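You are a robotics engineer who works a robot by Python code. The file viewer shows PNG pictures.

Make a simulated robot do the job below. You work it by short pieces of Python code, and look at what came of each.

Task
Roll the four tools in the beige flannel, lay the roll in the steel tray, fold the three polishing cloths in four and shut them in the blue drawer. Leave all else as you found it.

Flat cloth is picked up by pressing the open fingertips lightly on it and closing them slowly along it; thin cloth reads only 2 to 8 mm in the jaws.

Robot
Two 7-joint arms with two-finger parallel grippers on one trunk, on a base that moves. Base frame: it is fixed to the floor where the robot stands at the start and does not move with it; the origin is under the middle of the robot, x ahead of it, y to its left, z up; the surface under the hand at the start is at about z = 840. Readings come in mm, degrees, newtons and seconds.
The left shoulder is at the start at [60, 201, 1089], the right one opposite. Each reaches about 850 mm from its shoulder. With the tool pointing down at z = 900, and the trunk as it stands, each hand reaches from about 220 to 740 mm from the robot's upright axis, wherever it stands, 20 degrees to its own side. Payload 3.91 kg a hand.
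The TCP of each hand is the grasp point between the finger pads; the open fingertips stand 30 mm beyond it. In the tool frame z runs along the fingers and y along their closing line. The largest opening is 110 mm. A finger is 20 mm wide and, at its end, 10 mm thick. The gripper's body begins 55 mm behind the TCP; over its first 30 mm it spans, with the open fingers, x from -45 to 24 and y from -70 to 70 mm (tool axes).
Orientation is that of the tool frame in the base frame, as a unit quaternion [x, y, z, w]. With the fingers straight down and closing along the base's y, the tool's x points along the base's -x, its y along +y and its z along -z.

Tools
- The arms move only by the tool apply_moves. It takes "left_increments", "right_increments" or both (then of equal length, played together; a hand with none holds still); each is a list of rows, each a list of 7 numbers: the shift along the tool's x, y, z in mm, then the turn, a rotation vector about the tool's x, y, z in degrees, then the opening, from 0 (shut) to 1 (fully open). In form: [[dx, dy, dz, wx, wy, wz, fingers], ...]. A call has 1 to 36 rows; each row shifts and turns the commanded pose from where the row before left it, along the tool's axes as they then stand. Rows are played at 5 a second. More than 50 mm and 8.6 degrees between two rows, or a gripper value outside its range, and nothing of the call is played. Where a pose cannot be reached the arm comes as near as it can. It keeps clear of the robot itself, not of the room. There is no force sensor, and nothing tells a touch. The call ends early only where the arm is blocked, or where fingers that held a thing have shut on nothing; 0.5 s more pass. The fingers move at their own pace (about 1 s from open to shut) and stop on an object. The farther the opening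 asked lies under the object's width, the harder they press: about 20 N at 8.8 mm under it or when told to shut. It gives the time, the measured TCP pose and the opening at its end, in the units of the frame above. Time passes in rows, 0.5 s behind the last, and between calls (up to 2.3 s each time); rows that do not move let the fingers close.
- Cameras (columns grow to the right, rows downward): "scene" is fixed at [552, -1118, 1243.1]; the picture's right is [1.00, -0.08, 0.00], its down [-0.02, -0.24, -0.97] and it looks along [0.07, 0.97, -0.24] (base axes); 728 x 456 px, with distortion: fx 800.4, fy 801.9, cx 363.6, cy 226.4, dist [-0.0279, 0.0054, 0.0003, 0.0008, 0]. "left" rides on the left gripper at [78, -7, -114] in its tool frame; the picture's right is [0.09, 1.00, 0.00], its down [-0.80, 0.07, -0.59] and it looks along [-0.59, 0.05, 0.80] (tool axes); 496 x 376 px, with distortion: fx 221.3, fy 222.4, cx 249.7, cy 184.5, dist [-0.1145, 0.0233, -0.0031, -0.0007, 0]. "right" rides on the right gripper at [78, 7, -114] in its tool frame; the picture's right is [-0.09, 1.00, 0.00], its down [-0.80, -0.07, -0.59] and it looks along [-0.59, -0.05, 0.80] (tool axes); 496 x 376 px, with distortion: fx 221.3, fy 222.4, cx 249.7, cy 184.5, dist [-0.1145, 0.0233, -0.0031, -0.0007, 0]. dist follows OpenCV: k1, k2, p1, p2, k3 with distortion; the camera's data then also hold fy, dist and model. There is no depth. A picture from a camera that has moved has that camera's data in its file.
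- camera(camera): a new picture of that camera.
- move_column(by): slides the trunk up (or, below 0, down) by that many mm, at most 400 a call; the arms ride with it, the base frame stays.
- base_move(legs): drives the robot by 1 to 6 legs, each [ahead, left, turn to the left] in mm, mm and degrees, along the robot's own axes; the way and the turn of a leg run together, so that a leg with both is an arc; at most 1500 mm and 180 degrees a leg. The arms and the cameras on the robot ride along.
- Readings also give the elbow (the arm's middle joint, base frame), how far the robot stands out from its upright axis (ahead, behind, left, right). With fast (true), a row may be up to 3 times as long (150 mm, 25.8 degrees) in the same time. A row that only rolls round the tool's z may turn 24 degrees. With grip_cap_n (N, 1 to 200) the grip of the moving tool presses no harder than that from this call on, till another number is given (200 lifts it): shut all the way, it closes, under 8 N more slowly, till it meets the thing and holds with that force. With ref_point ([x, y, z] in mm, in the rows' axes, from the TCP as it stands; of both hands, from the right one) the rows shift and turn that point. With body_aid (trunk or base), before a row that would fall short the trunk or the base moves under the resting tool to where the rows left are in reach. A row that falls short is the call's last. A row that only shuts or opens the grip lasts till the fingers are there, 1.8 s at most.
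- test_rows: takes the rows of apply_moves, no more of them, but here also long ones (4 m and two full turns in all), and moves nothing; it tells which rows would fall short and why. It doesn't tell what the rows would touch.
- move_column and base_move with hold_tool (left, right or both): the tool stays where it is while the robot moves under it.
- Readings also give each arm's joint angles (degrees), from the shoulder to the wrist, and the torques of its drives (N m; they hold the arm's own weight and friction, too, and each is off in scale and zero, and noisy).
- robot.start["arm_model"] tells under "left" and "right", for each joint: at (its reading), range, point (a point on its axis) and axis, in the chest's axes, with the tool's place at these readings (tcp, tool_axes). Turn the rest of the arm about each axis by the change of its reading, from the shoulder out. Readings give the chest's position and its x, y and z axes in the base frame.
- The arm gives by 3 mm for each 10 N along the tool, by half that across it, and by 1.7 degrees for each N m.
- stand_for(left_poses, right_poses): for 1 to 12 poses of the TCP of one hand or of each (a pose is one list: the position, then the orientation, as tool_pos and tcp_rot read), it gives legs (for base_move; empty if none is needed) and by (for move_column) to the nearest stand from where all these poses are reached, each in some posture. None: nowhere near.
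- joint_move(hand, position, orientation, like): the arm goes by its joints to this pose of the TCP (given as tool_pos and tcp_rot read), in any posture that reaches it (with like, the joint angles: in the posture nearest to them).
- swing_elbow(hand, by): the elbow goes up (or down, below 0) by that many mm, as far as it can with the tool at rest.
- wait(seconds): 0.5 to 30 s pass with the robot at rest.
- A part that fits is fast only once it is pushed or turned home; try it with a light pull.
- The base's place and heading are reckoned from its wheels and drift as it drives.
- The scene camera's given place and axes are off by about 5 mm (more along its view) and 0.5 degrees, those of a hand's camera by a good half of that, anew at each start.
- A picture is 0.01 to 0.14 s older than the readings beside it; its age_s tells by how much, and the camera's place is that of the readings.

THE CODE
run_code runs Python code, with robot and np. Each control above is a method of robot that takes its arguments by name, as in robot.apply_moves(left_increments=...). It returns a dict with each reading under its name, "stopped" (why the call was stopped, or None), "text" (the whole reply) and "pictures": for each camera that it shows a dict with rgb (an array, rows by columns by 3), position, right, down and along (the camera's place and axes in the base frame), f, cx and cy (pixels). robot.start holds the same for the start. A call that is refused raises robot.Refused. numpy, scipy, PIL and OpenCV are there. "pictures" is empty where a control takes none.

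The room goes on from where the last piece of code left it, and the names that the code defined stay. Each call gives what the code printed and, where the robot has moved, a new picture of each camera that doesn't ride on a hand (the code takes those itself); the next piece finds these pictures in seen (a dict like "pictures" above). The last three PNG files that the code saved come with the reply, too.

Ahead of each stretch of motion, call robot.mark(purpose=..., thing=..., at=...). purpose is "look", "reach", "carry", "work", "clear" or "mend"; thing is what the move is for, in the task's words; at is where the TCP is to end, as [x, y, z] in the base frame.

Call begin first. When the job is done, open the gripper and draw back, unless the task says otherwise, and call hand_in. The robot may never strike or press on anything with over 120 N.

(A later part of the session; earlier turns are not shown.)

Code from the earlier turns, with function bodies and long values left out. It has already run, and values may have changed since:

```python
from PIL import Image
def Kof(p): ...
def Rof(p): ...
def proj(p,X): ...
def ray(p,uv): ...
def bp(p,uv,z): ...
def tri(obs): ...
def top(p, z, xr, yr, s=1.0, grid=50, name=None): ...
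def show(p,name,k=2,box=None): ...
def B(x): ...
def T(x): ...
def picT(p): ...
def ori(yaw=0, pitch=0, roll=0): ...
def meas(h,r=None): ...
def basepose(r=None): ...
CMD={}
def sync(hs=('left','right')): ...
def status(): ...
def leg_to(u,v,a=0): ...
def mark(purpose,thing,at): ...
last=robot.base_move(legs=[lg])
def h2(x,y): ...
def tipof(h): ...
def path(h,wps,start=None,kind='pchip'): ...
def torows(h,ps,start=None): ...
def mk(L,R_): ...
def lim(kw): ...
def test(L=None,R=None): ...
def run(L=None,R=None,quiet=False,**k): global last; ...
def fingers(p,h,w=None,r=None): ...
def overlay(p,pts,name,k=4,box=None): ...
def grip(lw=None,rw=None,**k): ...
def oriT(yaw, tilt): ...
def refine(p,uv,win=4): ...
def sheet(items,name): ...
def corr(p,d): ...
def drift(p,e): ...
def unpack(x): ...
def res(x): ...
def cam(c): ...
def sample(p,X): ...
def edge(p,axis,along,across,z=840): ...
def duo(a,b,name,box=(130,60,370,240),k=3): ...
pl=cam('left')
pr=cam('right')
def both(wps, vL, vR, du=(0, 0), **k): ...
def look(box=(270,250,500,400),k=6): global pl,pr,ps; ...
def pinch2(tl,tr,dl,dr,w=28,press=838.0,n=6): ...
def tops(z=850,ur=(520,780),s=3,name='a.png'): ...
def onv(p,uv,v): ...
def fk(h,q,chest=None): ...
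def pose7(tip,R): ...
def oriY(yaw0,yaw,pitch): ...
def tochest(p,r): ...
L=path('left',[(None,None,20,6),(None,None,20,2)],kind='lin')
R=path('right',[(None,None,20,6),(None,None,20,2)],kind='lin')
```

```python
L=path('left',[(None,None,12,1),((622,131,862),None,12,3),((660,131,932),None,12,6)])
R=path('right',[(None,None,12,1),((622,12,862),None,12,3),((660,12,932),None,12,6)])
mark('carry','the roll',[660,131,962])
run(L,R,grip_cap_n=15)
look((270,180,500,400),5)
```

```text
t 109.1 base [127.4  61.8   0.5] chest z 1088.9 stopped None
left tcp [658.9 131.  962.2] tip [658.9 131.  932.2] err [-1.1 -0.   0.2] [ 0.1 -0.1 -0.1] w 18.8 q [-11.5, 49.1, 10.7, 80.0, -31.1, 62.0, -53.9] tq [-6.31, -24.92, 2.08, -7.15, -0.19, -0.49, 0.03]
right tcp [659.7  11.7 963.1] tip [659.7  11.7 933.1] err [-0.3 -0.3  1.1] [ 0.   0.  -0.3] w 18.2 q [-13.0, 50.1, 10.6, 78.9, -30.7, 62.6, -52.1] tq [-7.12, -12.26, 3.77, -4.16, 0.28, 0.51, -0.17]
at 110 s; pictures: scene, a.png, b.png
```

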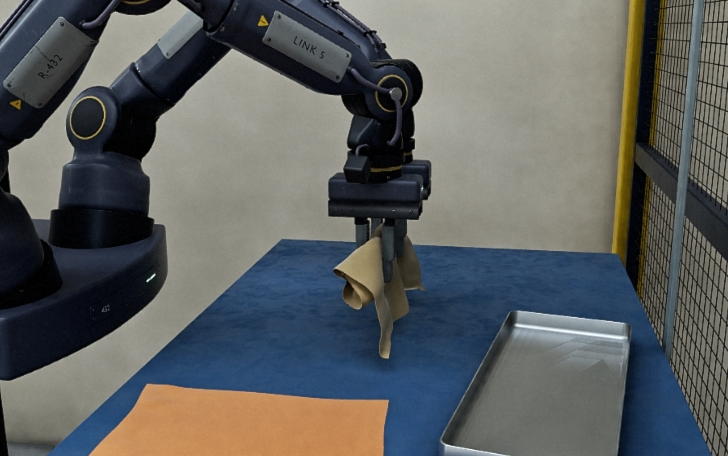

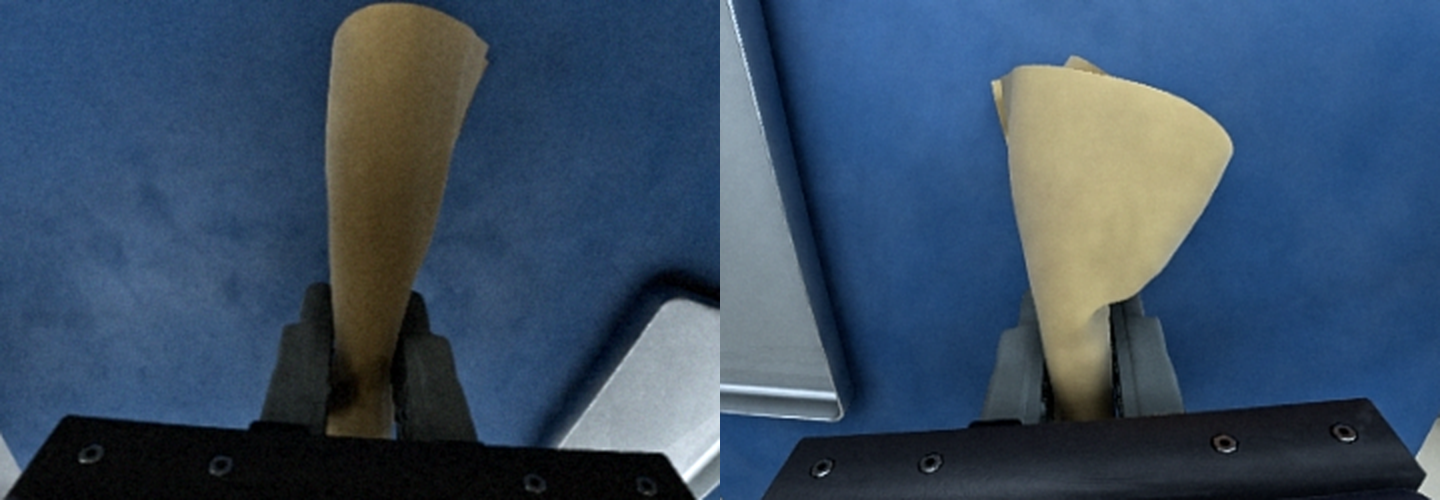

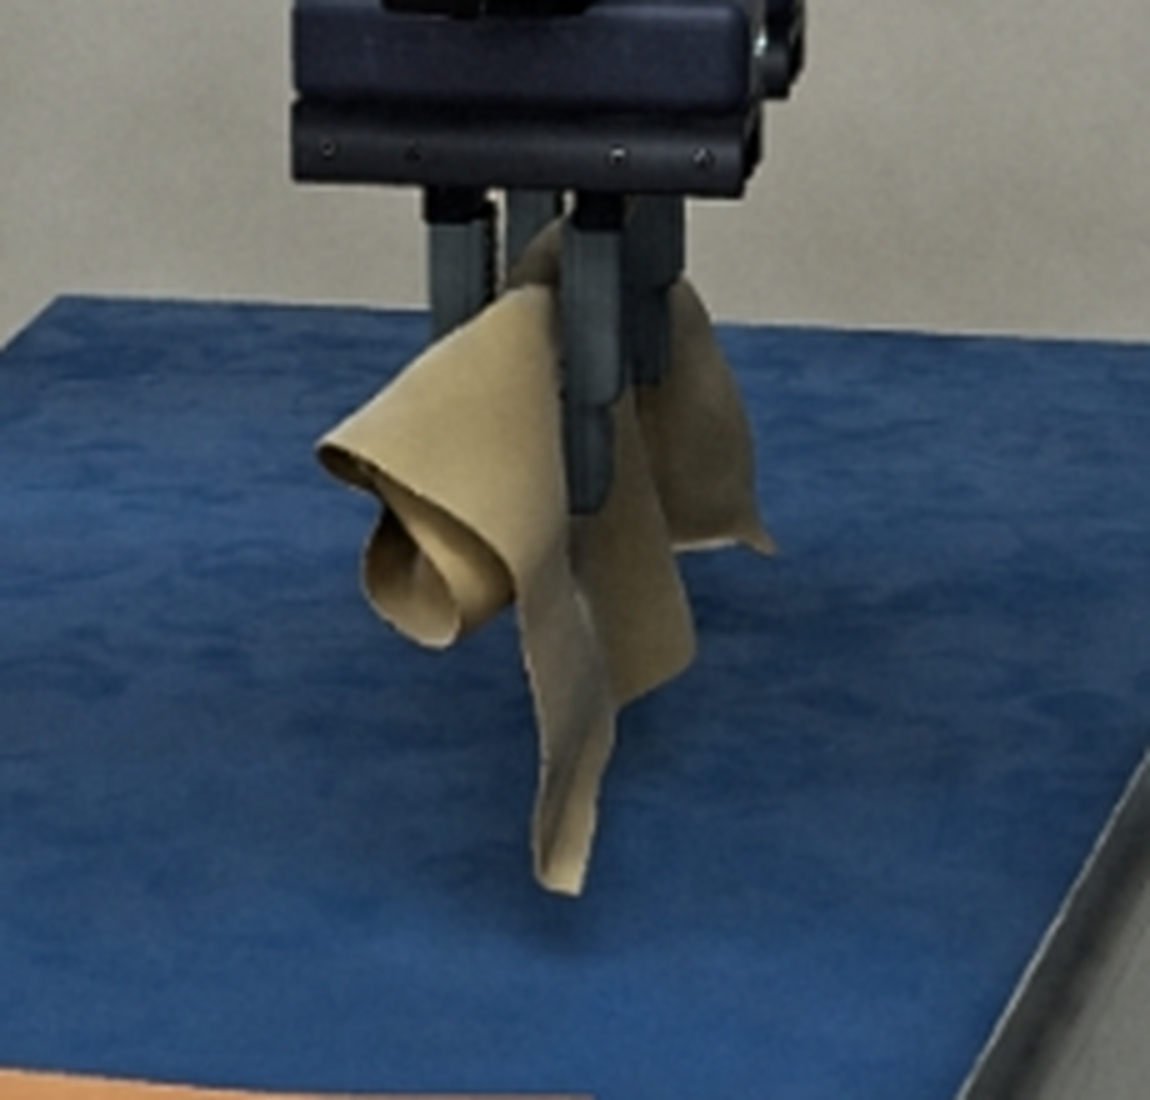

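```python
def base_to(u,v,a=0,**k):
    global last
    lg=leg_to(u,v,a); b0=basepose(); m0={h:meas(h) for h in CMD}
    last=robot.base_move(legs=[lg],**k)
    for h in CMD:
        p,R=meas(h); dR=R@m0[h][1].T
        CMD[h]=[p+dR@(CMD[h][0]-m0[h][0]),dR@CMD[h][1],CMD[h][2]]
    print(lg); status()
mark('carry','the roll',[678,-131,962])
base_to(143,-200)
look((270,180,560,456),4)
```

```text
[14.537687967905043, -261.83311413952913, -0.4600000000000009]
t 119.4 base [ 143.8 -195.9   -0.1] chest z 1089.0 stopped None
left tcp [ 673.8 -132.4  962.3] tip [ 673.9 -132.4  932.3] err [-1.1 -0.   0.2] [ 0.1 -0.1 -0.1] w 18.8 q [-11.6, 49.0, 10.7, 80.2, -31.1, 61.9, -53.9] tq [-6.39, -24.25, 1.87, -6.58, -0.24, -0.36, 0.13]
right tcp [ 673.2 -251.1  962.6] tip [ 673.2 -251.1  932.6] err [-0.3 -0.3  1.1] [ 0.   0.  -0.3] w 18.0 q [-13.0, 50.1, 10.6, 79.0, -30.7, 62.5, -52.1] tq [-6.83, -12.27, 3.74, -4.34, 0.27, 0.45, -0.16]
at 121 s; pictures: scene, a.png, b.png
```

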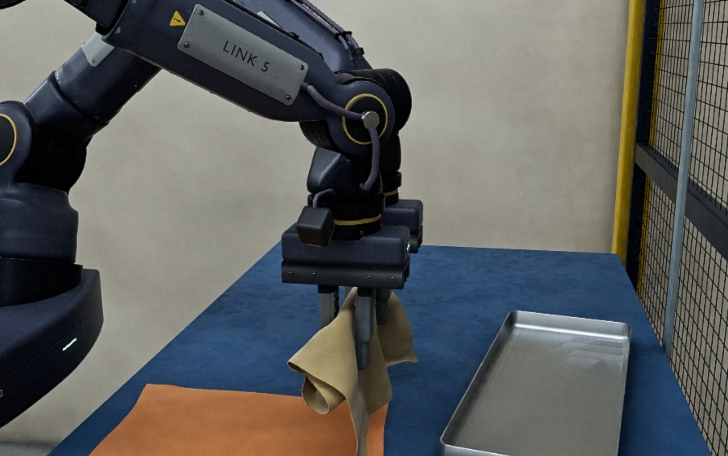

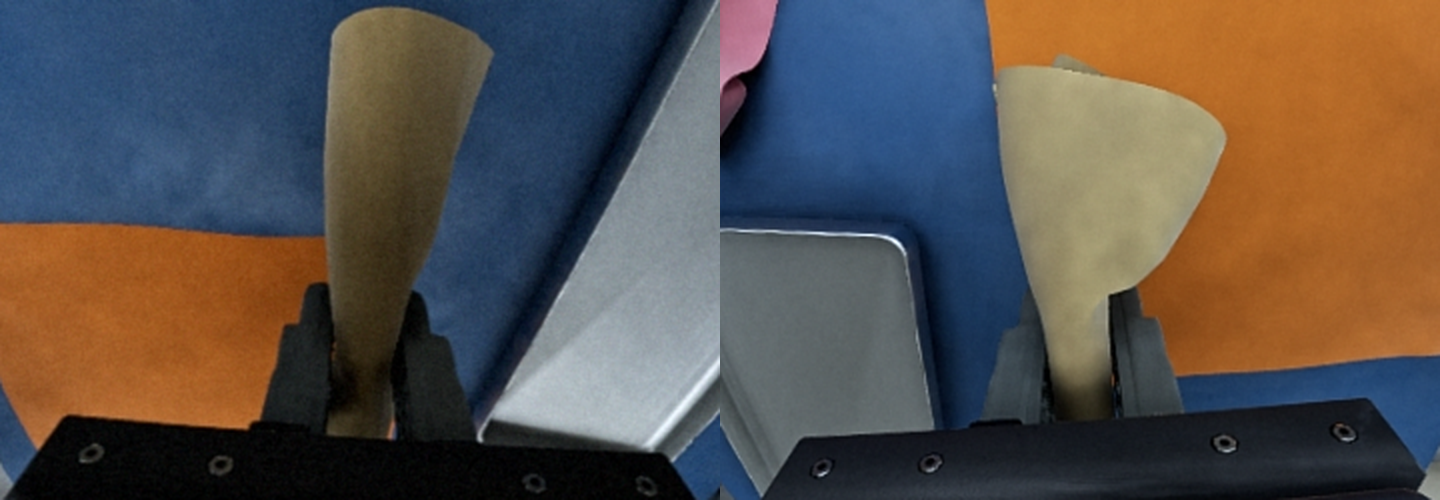

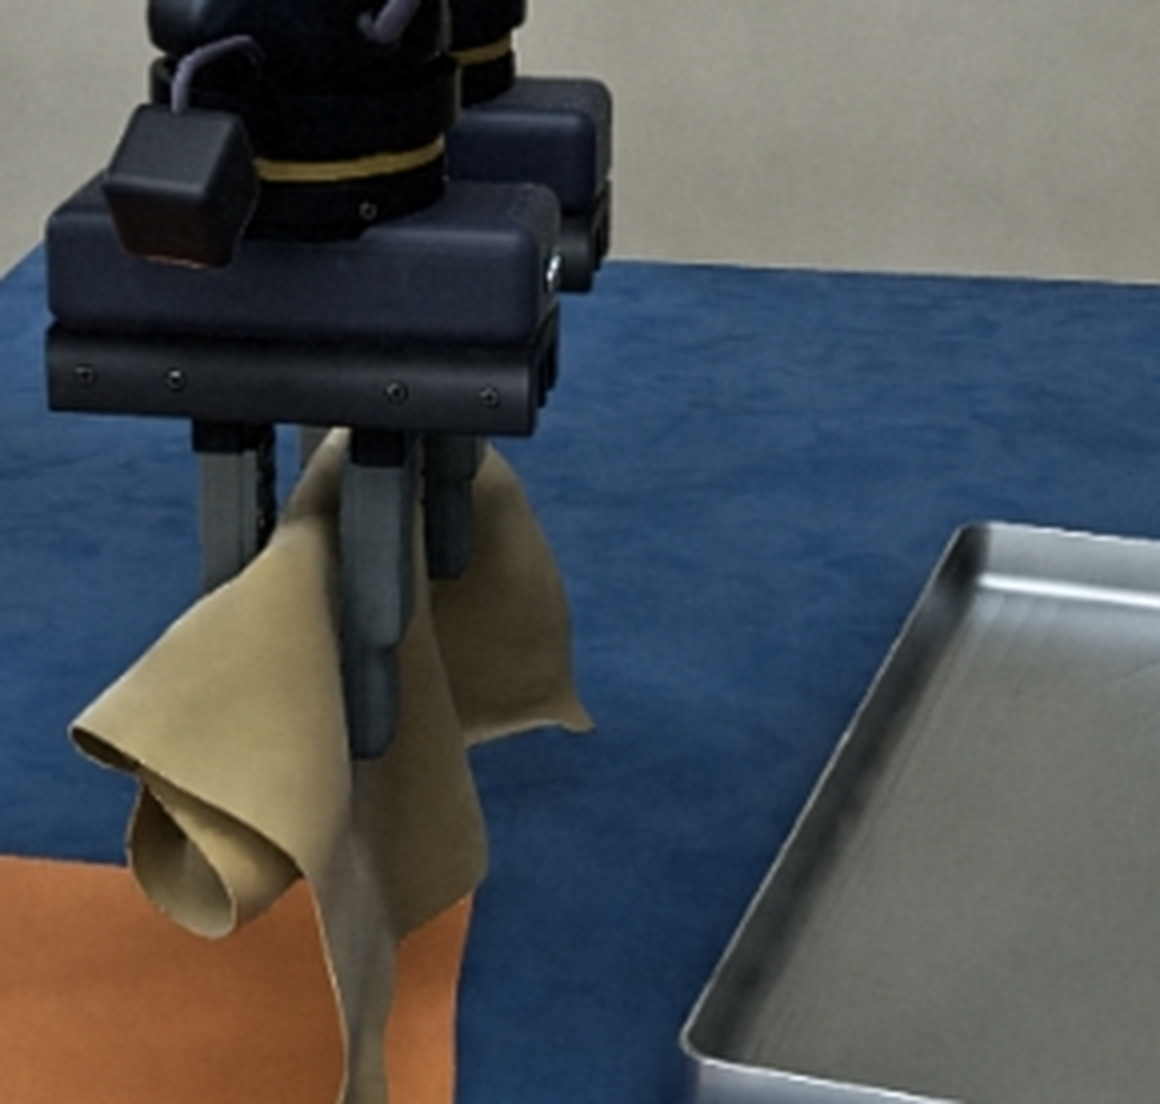

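```python
a=top(pl,865,(730,1030),(-300,200),1.3,grid=20);b=top(pr,865,(730,1030),(-300,200),1.3,grid=20)
I=Image.new('RGB',(1300,390));I.paste(a,(0,0));I.paste(b,(650,0));I.save('c.png')
C=np.array([875.3,-86.4]); SA=np.array([np.cos(np.radians(10)),-np.sin(np.radians(10))]); TA=np.array([-SA[1],SA[0]])
def traywp(wps,half=59.4):
    out=[]
    for h,sg,yw in (('left',1,-90),('right',-1,90)):
        W=[]
        for s,t,z,y0,pt,w,n in wps:
            m=C+s*SA+t*TA; d=np.array([-np.sin(np.radians(y0)),np.cos(np.radians(y0))])
            W.append(((*(m+sg*half*d),z),oriY(y0,yw,pt),w,n))
        out.append(path(h,W))
    return out
L,R=traywp([(-135,-25,922,-7,3,12,7),(-75,0,897,-10,11,12,5),(-12,0,887,-10,22,12,5),(28,0,870,-10,32,12,4),(40,0,859,-10,36,12,3)])
r=test(L,R)
```

```text
{'left_increments': (np.float64(22.8), np.float64(2.5), 24), 'right_increments': (np.float64(22.1), np.float64(2.5), 24)}
every row is in reach
at 122 s; pictures: scene, c.png
```

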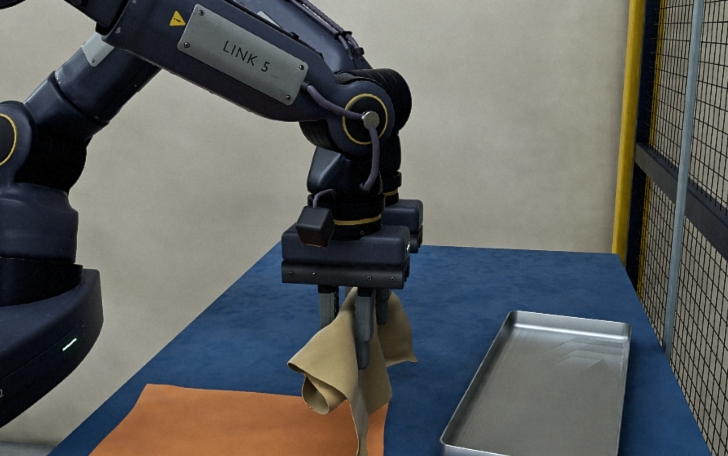

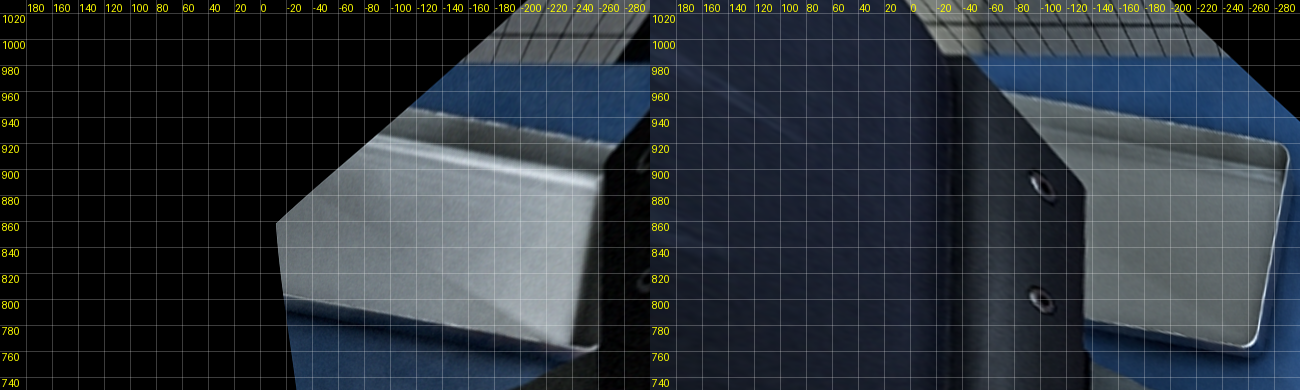

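```python
mark('carry','the roll',[907,-32,883])
run(L,R)
look((380,230,680,456),4.5)
```

```text
t 127.7 base [ 143.8 -195.8   -0.1] chest z 1089.0 stopped None
left tcp [906.1 -31.9 883.7] tip [923.4 -35.  859.4] err [-1.6 -0.1  0.4] [-0.1  0.1 -0. ] w 18.5 q [3.8, 69.8, 9.4, 51.0, -39.9, 27.6, -79.0] tq [-9.01, -30.68, 2.57, -6.7, -0.09, -1.07, -0.12]
right tcp [ 887.1 -149.8  885. ] tip [ 904.4 -152.9  860.6] err [ 0.1 -1.   1.7] [ 0.1  0.3 -0.3] w 18.0 q [-24.4, 87.9, -5.4, 28.6, -43.6, 47.1, -35.1] tq [-7.99, -16.24, 1.21, -7.44, -0.44, -0.4, -0.09]
at 128 s; pictures: scene, a.png, b.png
```

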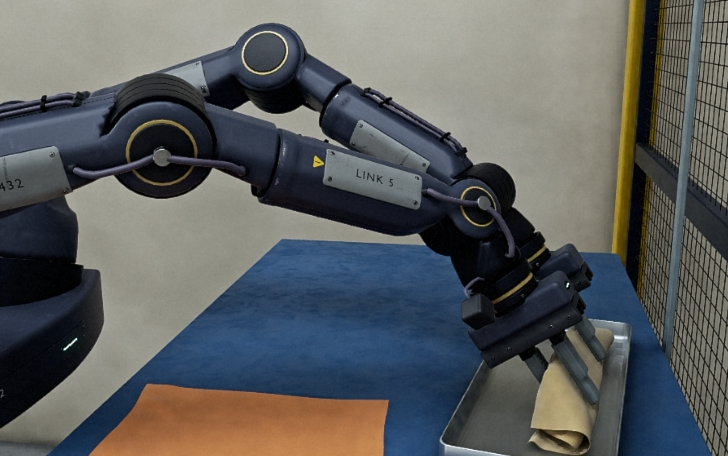

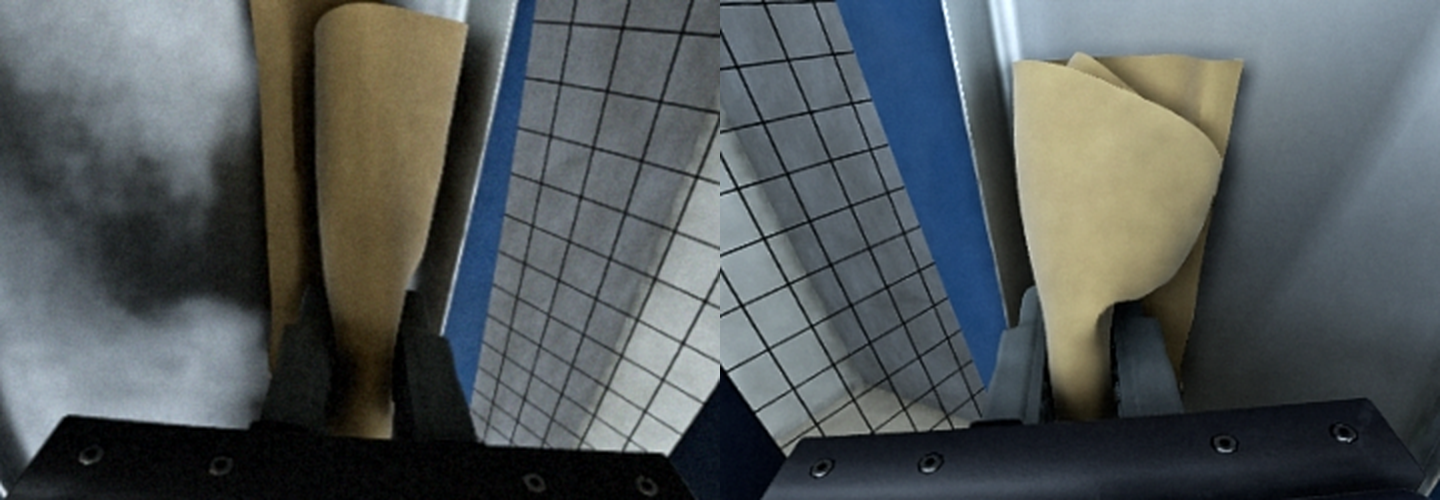

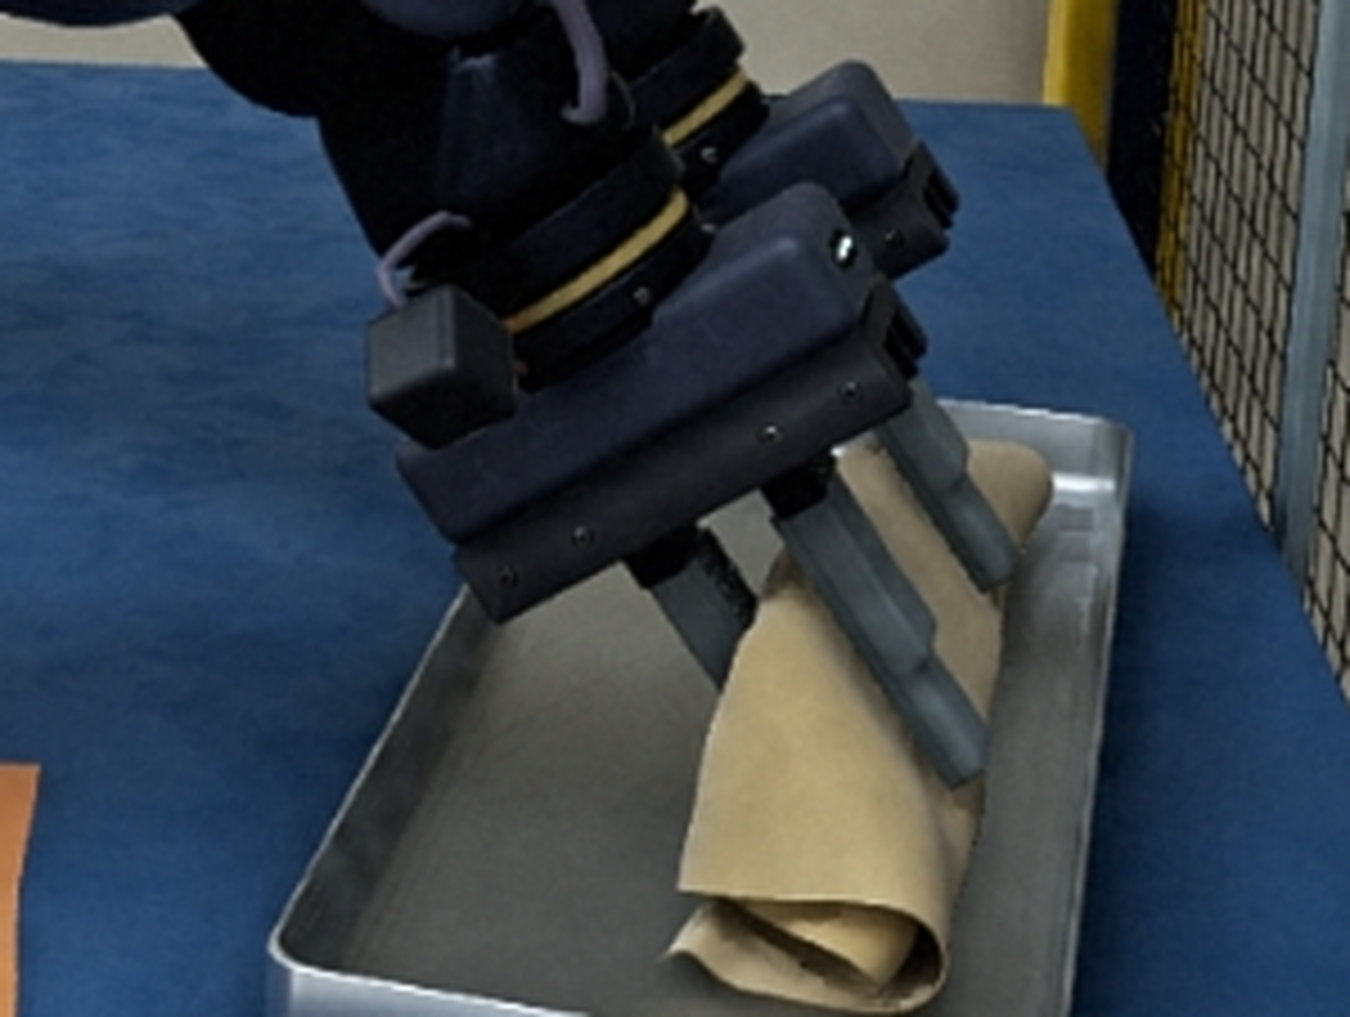

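```python
L,R=traywp([(43,0,864,-10,36,32,3),(30,0,877,-10,36,42,3),(5,0,900,-10,35,44,4),(-30,0,940,-10,28,44,4)])
r=test(L,R)
mark('clear','the roll',[842,-20,966])
run(L,R,grip_cap_n=200)
look((380,230,680,456),4.5)
a=top(pl,852,(760,1000),(-280,130),2.5,grid=20);b=top(pr,852,(760,1000),(-280,130),2.5,grid=20)
I=Image.new('RGB',(a.size[0],a.size[1]*2));I.paste(a,(0,0));I.paste(b,(0,a.size[1]));I.save('c.png')
```

```text
{'left_increments': (np.float64(15.1), np.float64(1.8), 14), 'right_increments': (np.float64(15.1), np.float64(1.8), 14)}
every row is in reach
t 132.1 base [ 143.7 -195.8   -0.1] chest z 1089.0 stopped None
left tcp [840.6 -20.1 966. ] tip [854.5 -22.7 939.5] err [-1.6  0.1 -0.5] [-0.2 -0.1  0.1] w 45.0 q [2.5, 53.5, 10.4, 65.5, -37.1, 38.4, -78.2] tq [-7.87, -26.08, 2.1, -6.36, -0.14, -0.77, -0.05]
right tcp [ 821.1 -137.4  967.5] tip [ 835.  -139.9  941. ] err [-0.4 -0.2  1. ] [ 0.  -0.1 -0.4] w 44.5 q [-29.3, 71.3, -2.7, 46.6, -39.9, 53.9, -34.3] tq [-7.1, -14.63, 1.53, -7.01, -0.48, -0.26, -0.04]
at 132 s; pictures: scene, a.png, b.png, c.png
```

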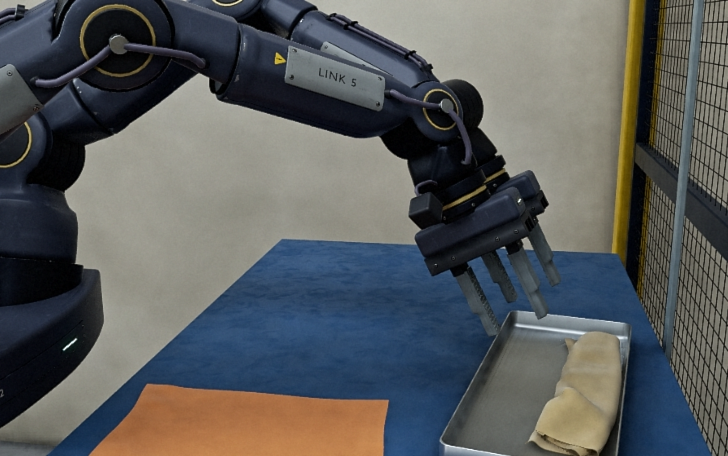

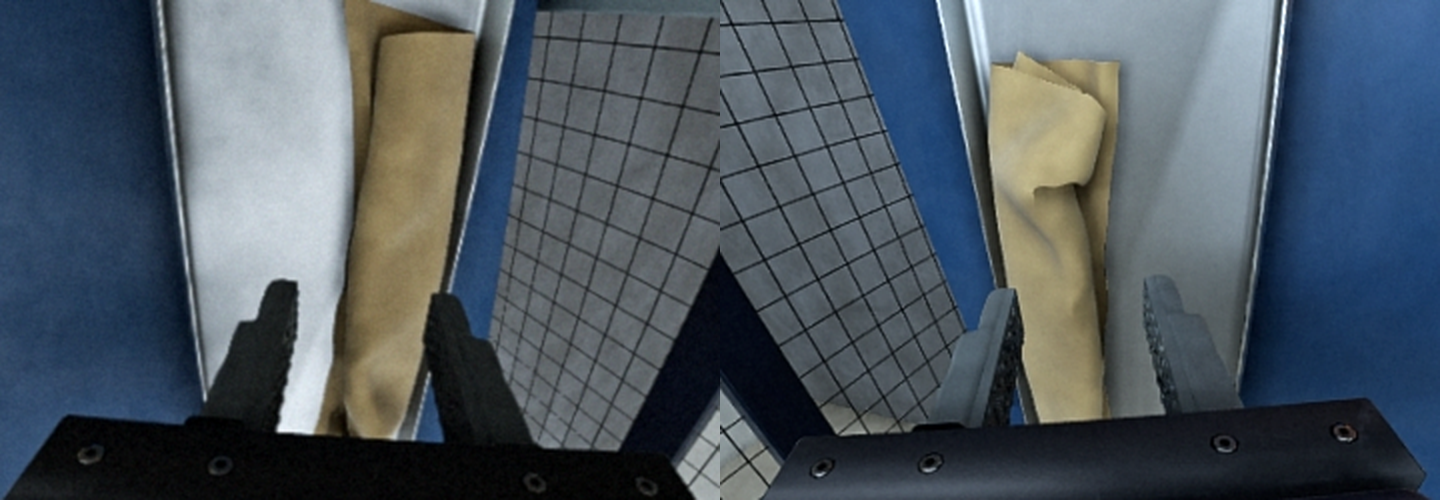

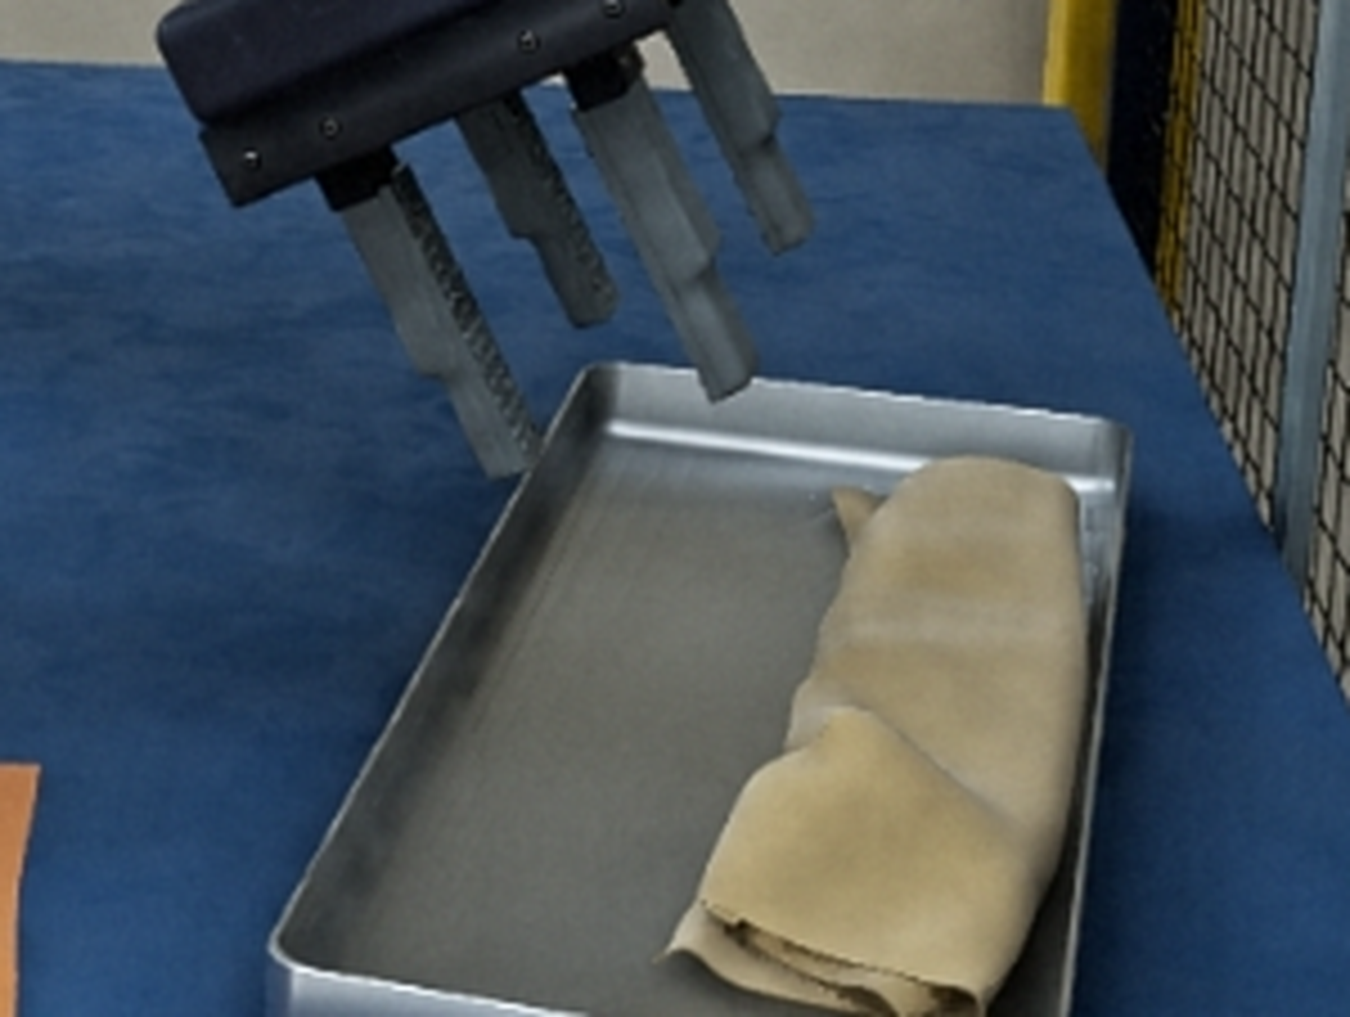

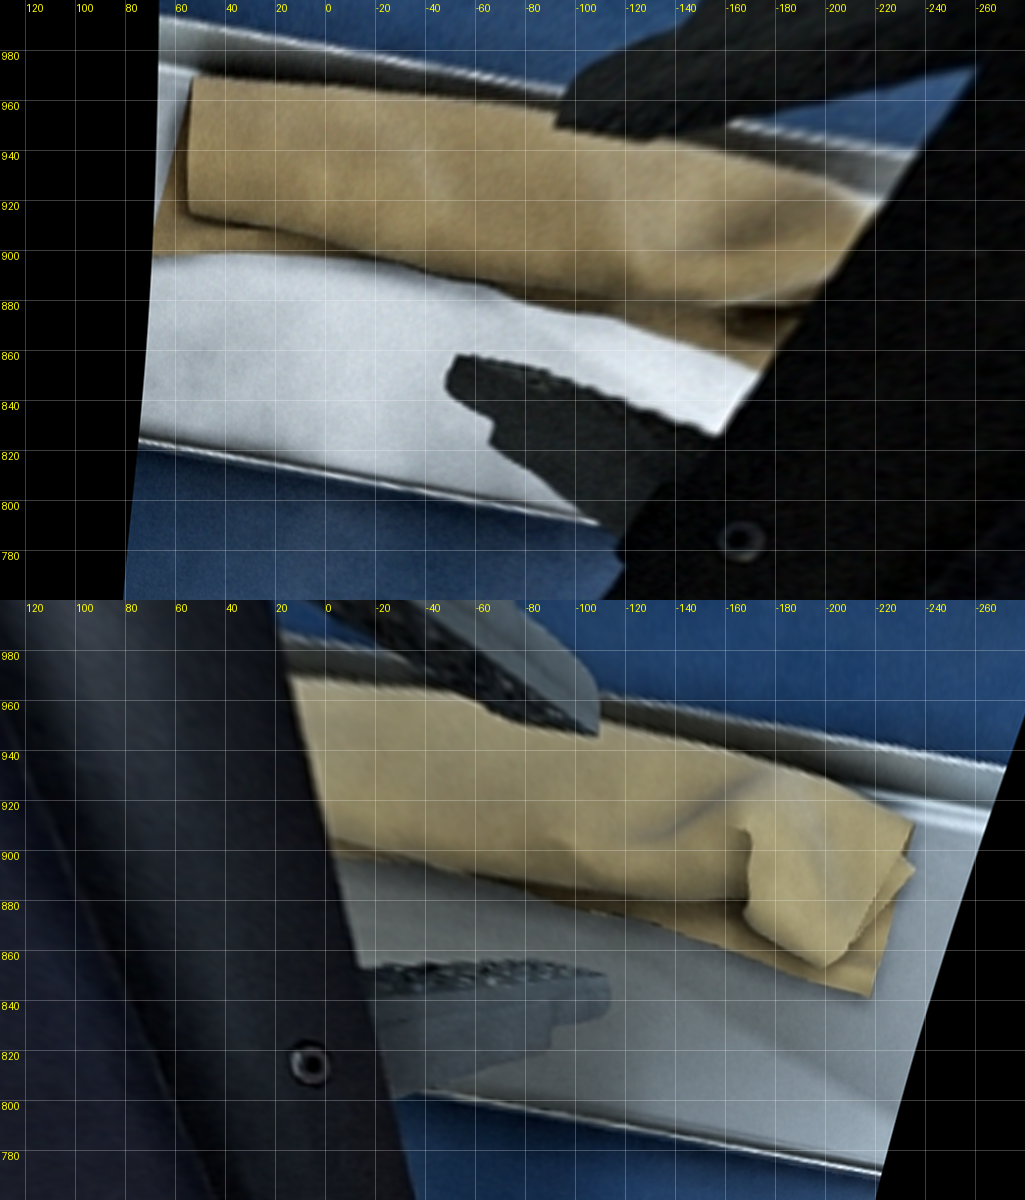

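```python
L=path('left',[((815,-45,945),oriY(-8,-80,20),None,4),((735,-215,935),oriY(0,-45,8),36,7),((678,-398,890),ori(-1),28,8)])
R=path('right',[((760,-215,945),oriY(-8,70,18),None,4),((570,-345,935),oriY(0,35,6),36,7),((455,-404,890),ori(-1),28,8)])
r=test(L,R)
def arc(p0,p1,z0=839,z1=846,hk=1.0):
    p0=np.array(p0,float);p1=np.array(p1,float);D=np.linalg.norm(p1-p0)
    return [((*(p0+(p1-p0)*f),841+h*D*hk),n) for f,h,n in [(.09,.115,2),(.27,.29,3),(.48,.38,3),(.685,.31,3),(.87,.15,3),(.97,.05,2)]]+[((*p1,z1),2)]
L2=path('left',[((678,-400,838),None,None,2)]+[(t,None,None,n//2+1) for t,n in arc((678,-392),(667,-151))],start=L[-1])
R2=path('right',[((455,-405,838),None,None,2)]+[(t,None,None,n//2+1) for t,n in arc((455,-397),(443,-156))],start=R[-1])
r=test(L+L2,R+R2)
```

```text
{'left_increments': (np.float64(31.5), np.float64(6.3), 19), 'right_increments': (np.float64(36.1), np.float64(5.2), 19)}
every row is in reach
{'left_increments': (np.float64(37.7), np.float64(6.3), 35), 'right_increments': (np.float64(37.7), np.float64(5.2), 35)}
every row is in reach
at 132 s; pictures: scene
```

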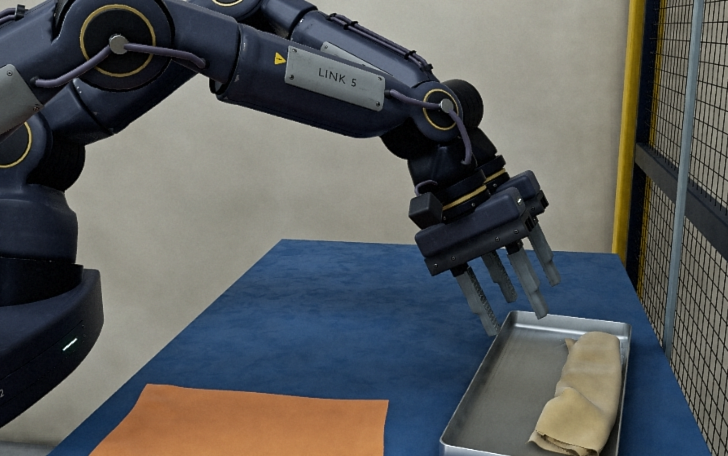

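```python
mark('reach','orange polishing cloth',[678,-398,920])
run(L[:14],R[:14])
pl=cam('left');pr=cam('right'); show(pl,'a.png'); show(pr,'b.png')
a=top(pl,840,(350,1050),(-1300,0),1,grid=50);b=top(pr,840,(250,950),(-1300,0),1,grid=50)
I=Image.new('RGB',(a.size[0],a.size[1]*2));I.paste(a,(0,0));I.paste(b,(0,a.size[1]));I.save('c.png')
Lrest,Rrest=L[14:],R[14:]
```

```text
t 136.3 base [ 143.8 -195.8   -0.1] chest z 1089.0 stopped None
left tcp [ 705.7 -285.1  953.5] tip [ 708.5 -284.6  923.6] err [-1.6  0.3 -0. ] [ 0.2 -0.3 -0.2] w 32.5 q [-33.5, 66.3, -4.6, 56.9, -18.3, 64.5, 11.1] tq [-6.74, -27.28, 0.74, -6.54, -0.06, -0.09, -0.06]
right tcp [ 513.4 -374.2  953.6] tip [ 515.4 -374.3  923.7] err [-1.4  0.8  0. ] [ 0.1 -0.1 -0.1] w 32.8 q [-21.5, 22.6, -14.3, 123.4, -26.3, 36.5, 7.5] tq [-3.31, -5.27, 2.16, -4.25, 0.09, 0.14, -0.08]
at 136 s; pictures: scene, a.png, b.png, c.png
```

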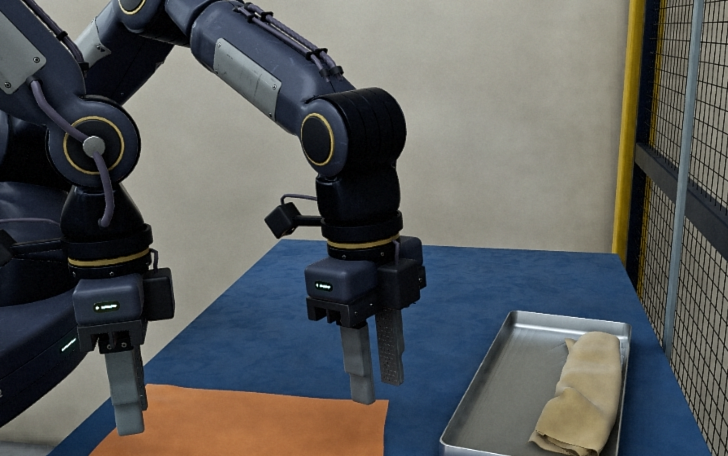

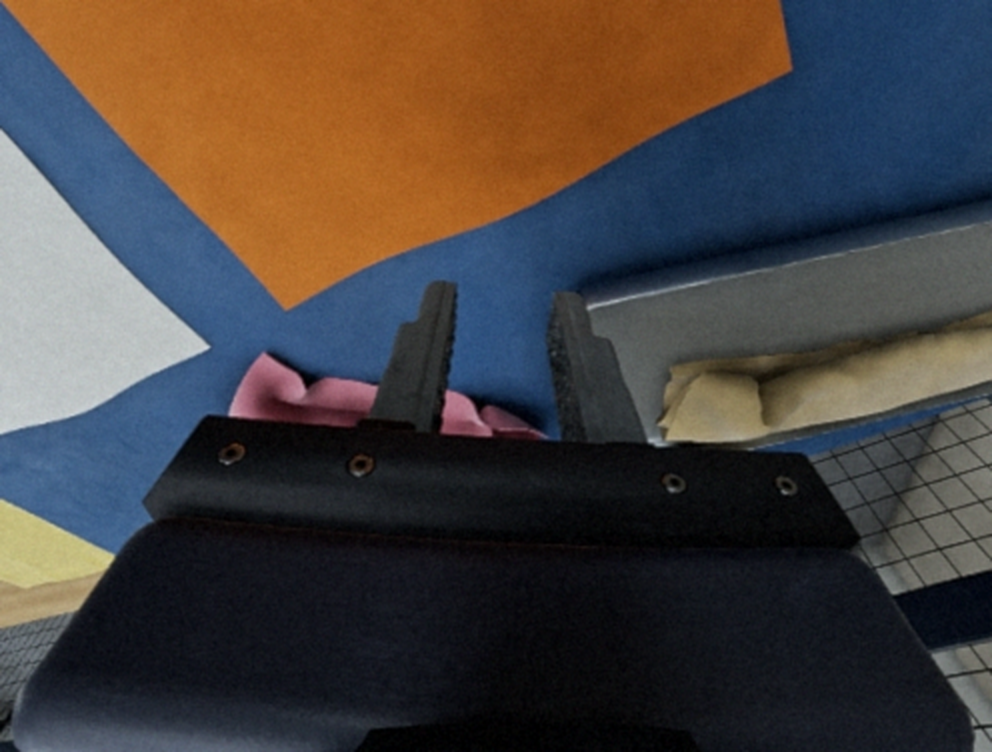

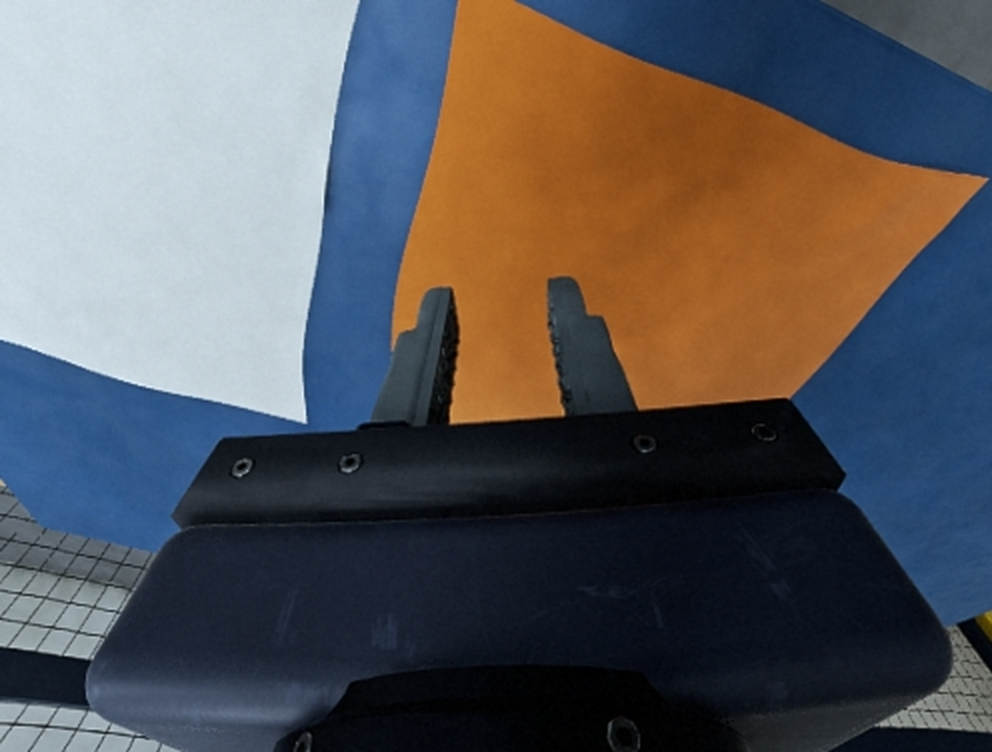

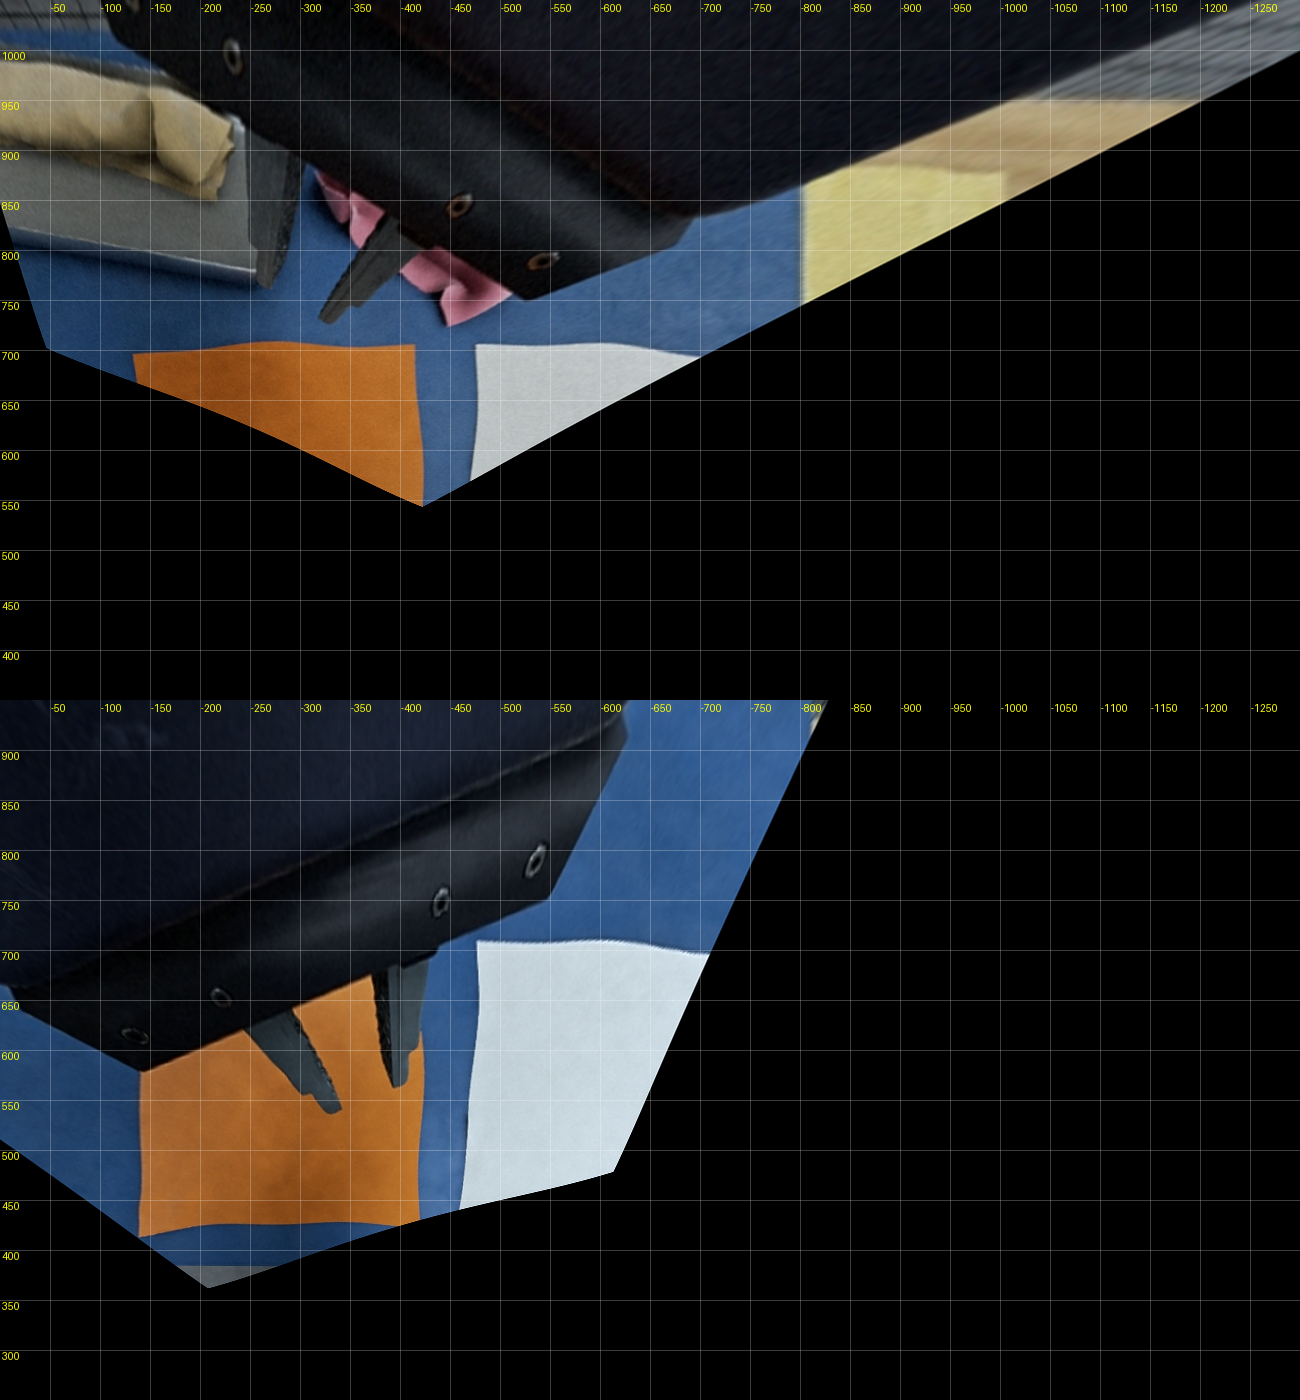

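```python
PM=(pl,pr)
run(Lrest,Rrest)
pl=cam('left');pr=cam('right'); duo(pl,pr,'a.png',box=(0,0,496,250),k=1)
a=top(pl,840,(560,780),(-520,-280),3,grid=20);b=top(pr,840,(340,560),(-520,-280),3,grid=20)
I=Image.new('RGB',(a.size[0]*2,a.size[1]));I.paste(a,(0,0));I.paste(b,(a.size[0],0));I.save('b.png'); show(pr,'c.png')
print(edge(pl,'u',np.arange(660,700,4.),np.arange(-405,-430,-.25)), edge(pr,'u',np.arange(432,464,4.),np.arange(-408,-433,-.25)))
```

```text
t 138.7 base [ 143.7 -195.8   -0.1] chest z 1089.0 stopped None
left tcp [ 675.9 -397.   919.8] tip [ 676.  -396.9  889.8] err [-2.1  1.  -0.2] [ 0.2 -0.1 -0.3] w 29.5 q [-40.9, 83.6, -6.3, 33.1, -9.6, 76.3, 41.8] tq [-6.56, -30.48, 0.24, -6.79, 0.01, -0.01, -0.08]
right tcp [ 453.4 -401.8  920.3] tip [ 453.3 -401.8  890.3] err [-1.6  2.2  0.3] [ 0.1  0.1 -0.3] w 29.8 q [-22.0, 22.0, -22.3, 133.6, -25.4, 28.7, 24.9] tq [-3.43, -5.03, 1.41, -2.39, -0.06, 0.19, 0.0]
[-416.1 -416.  -415.7 -415.4 -415.3 -415.2 -415.2 -415.7 -417.4 -415.8] [-419.3 -419.  -418.8 -418.6 -418.4 -418.2 -418.  -417.9]
at 139 s; pictures: scene, a.png, b.png, c.png
```

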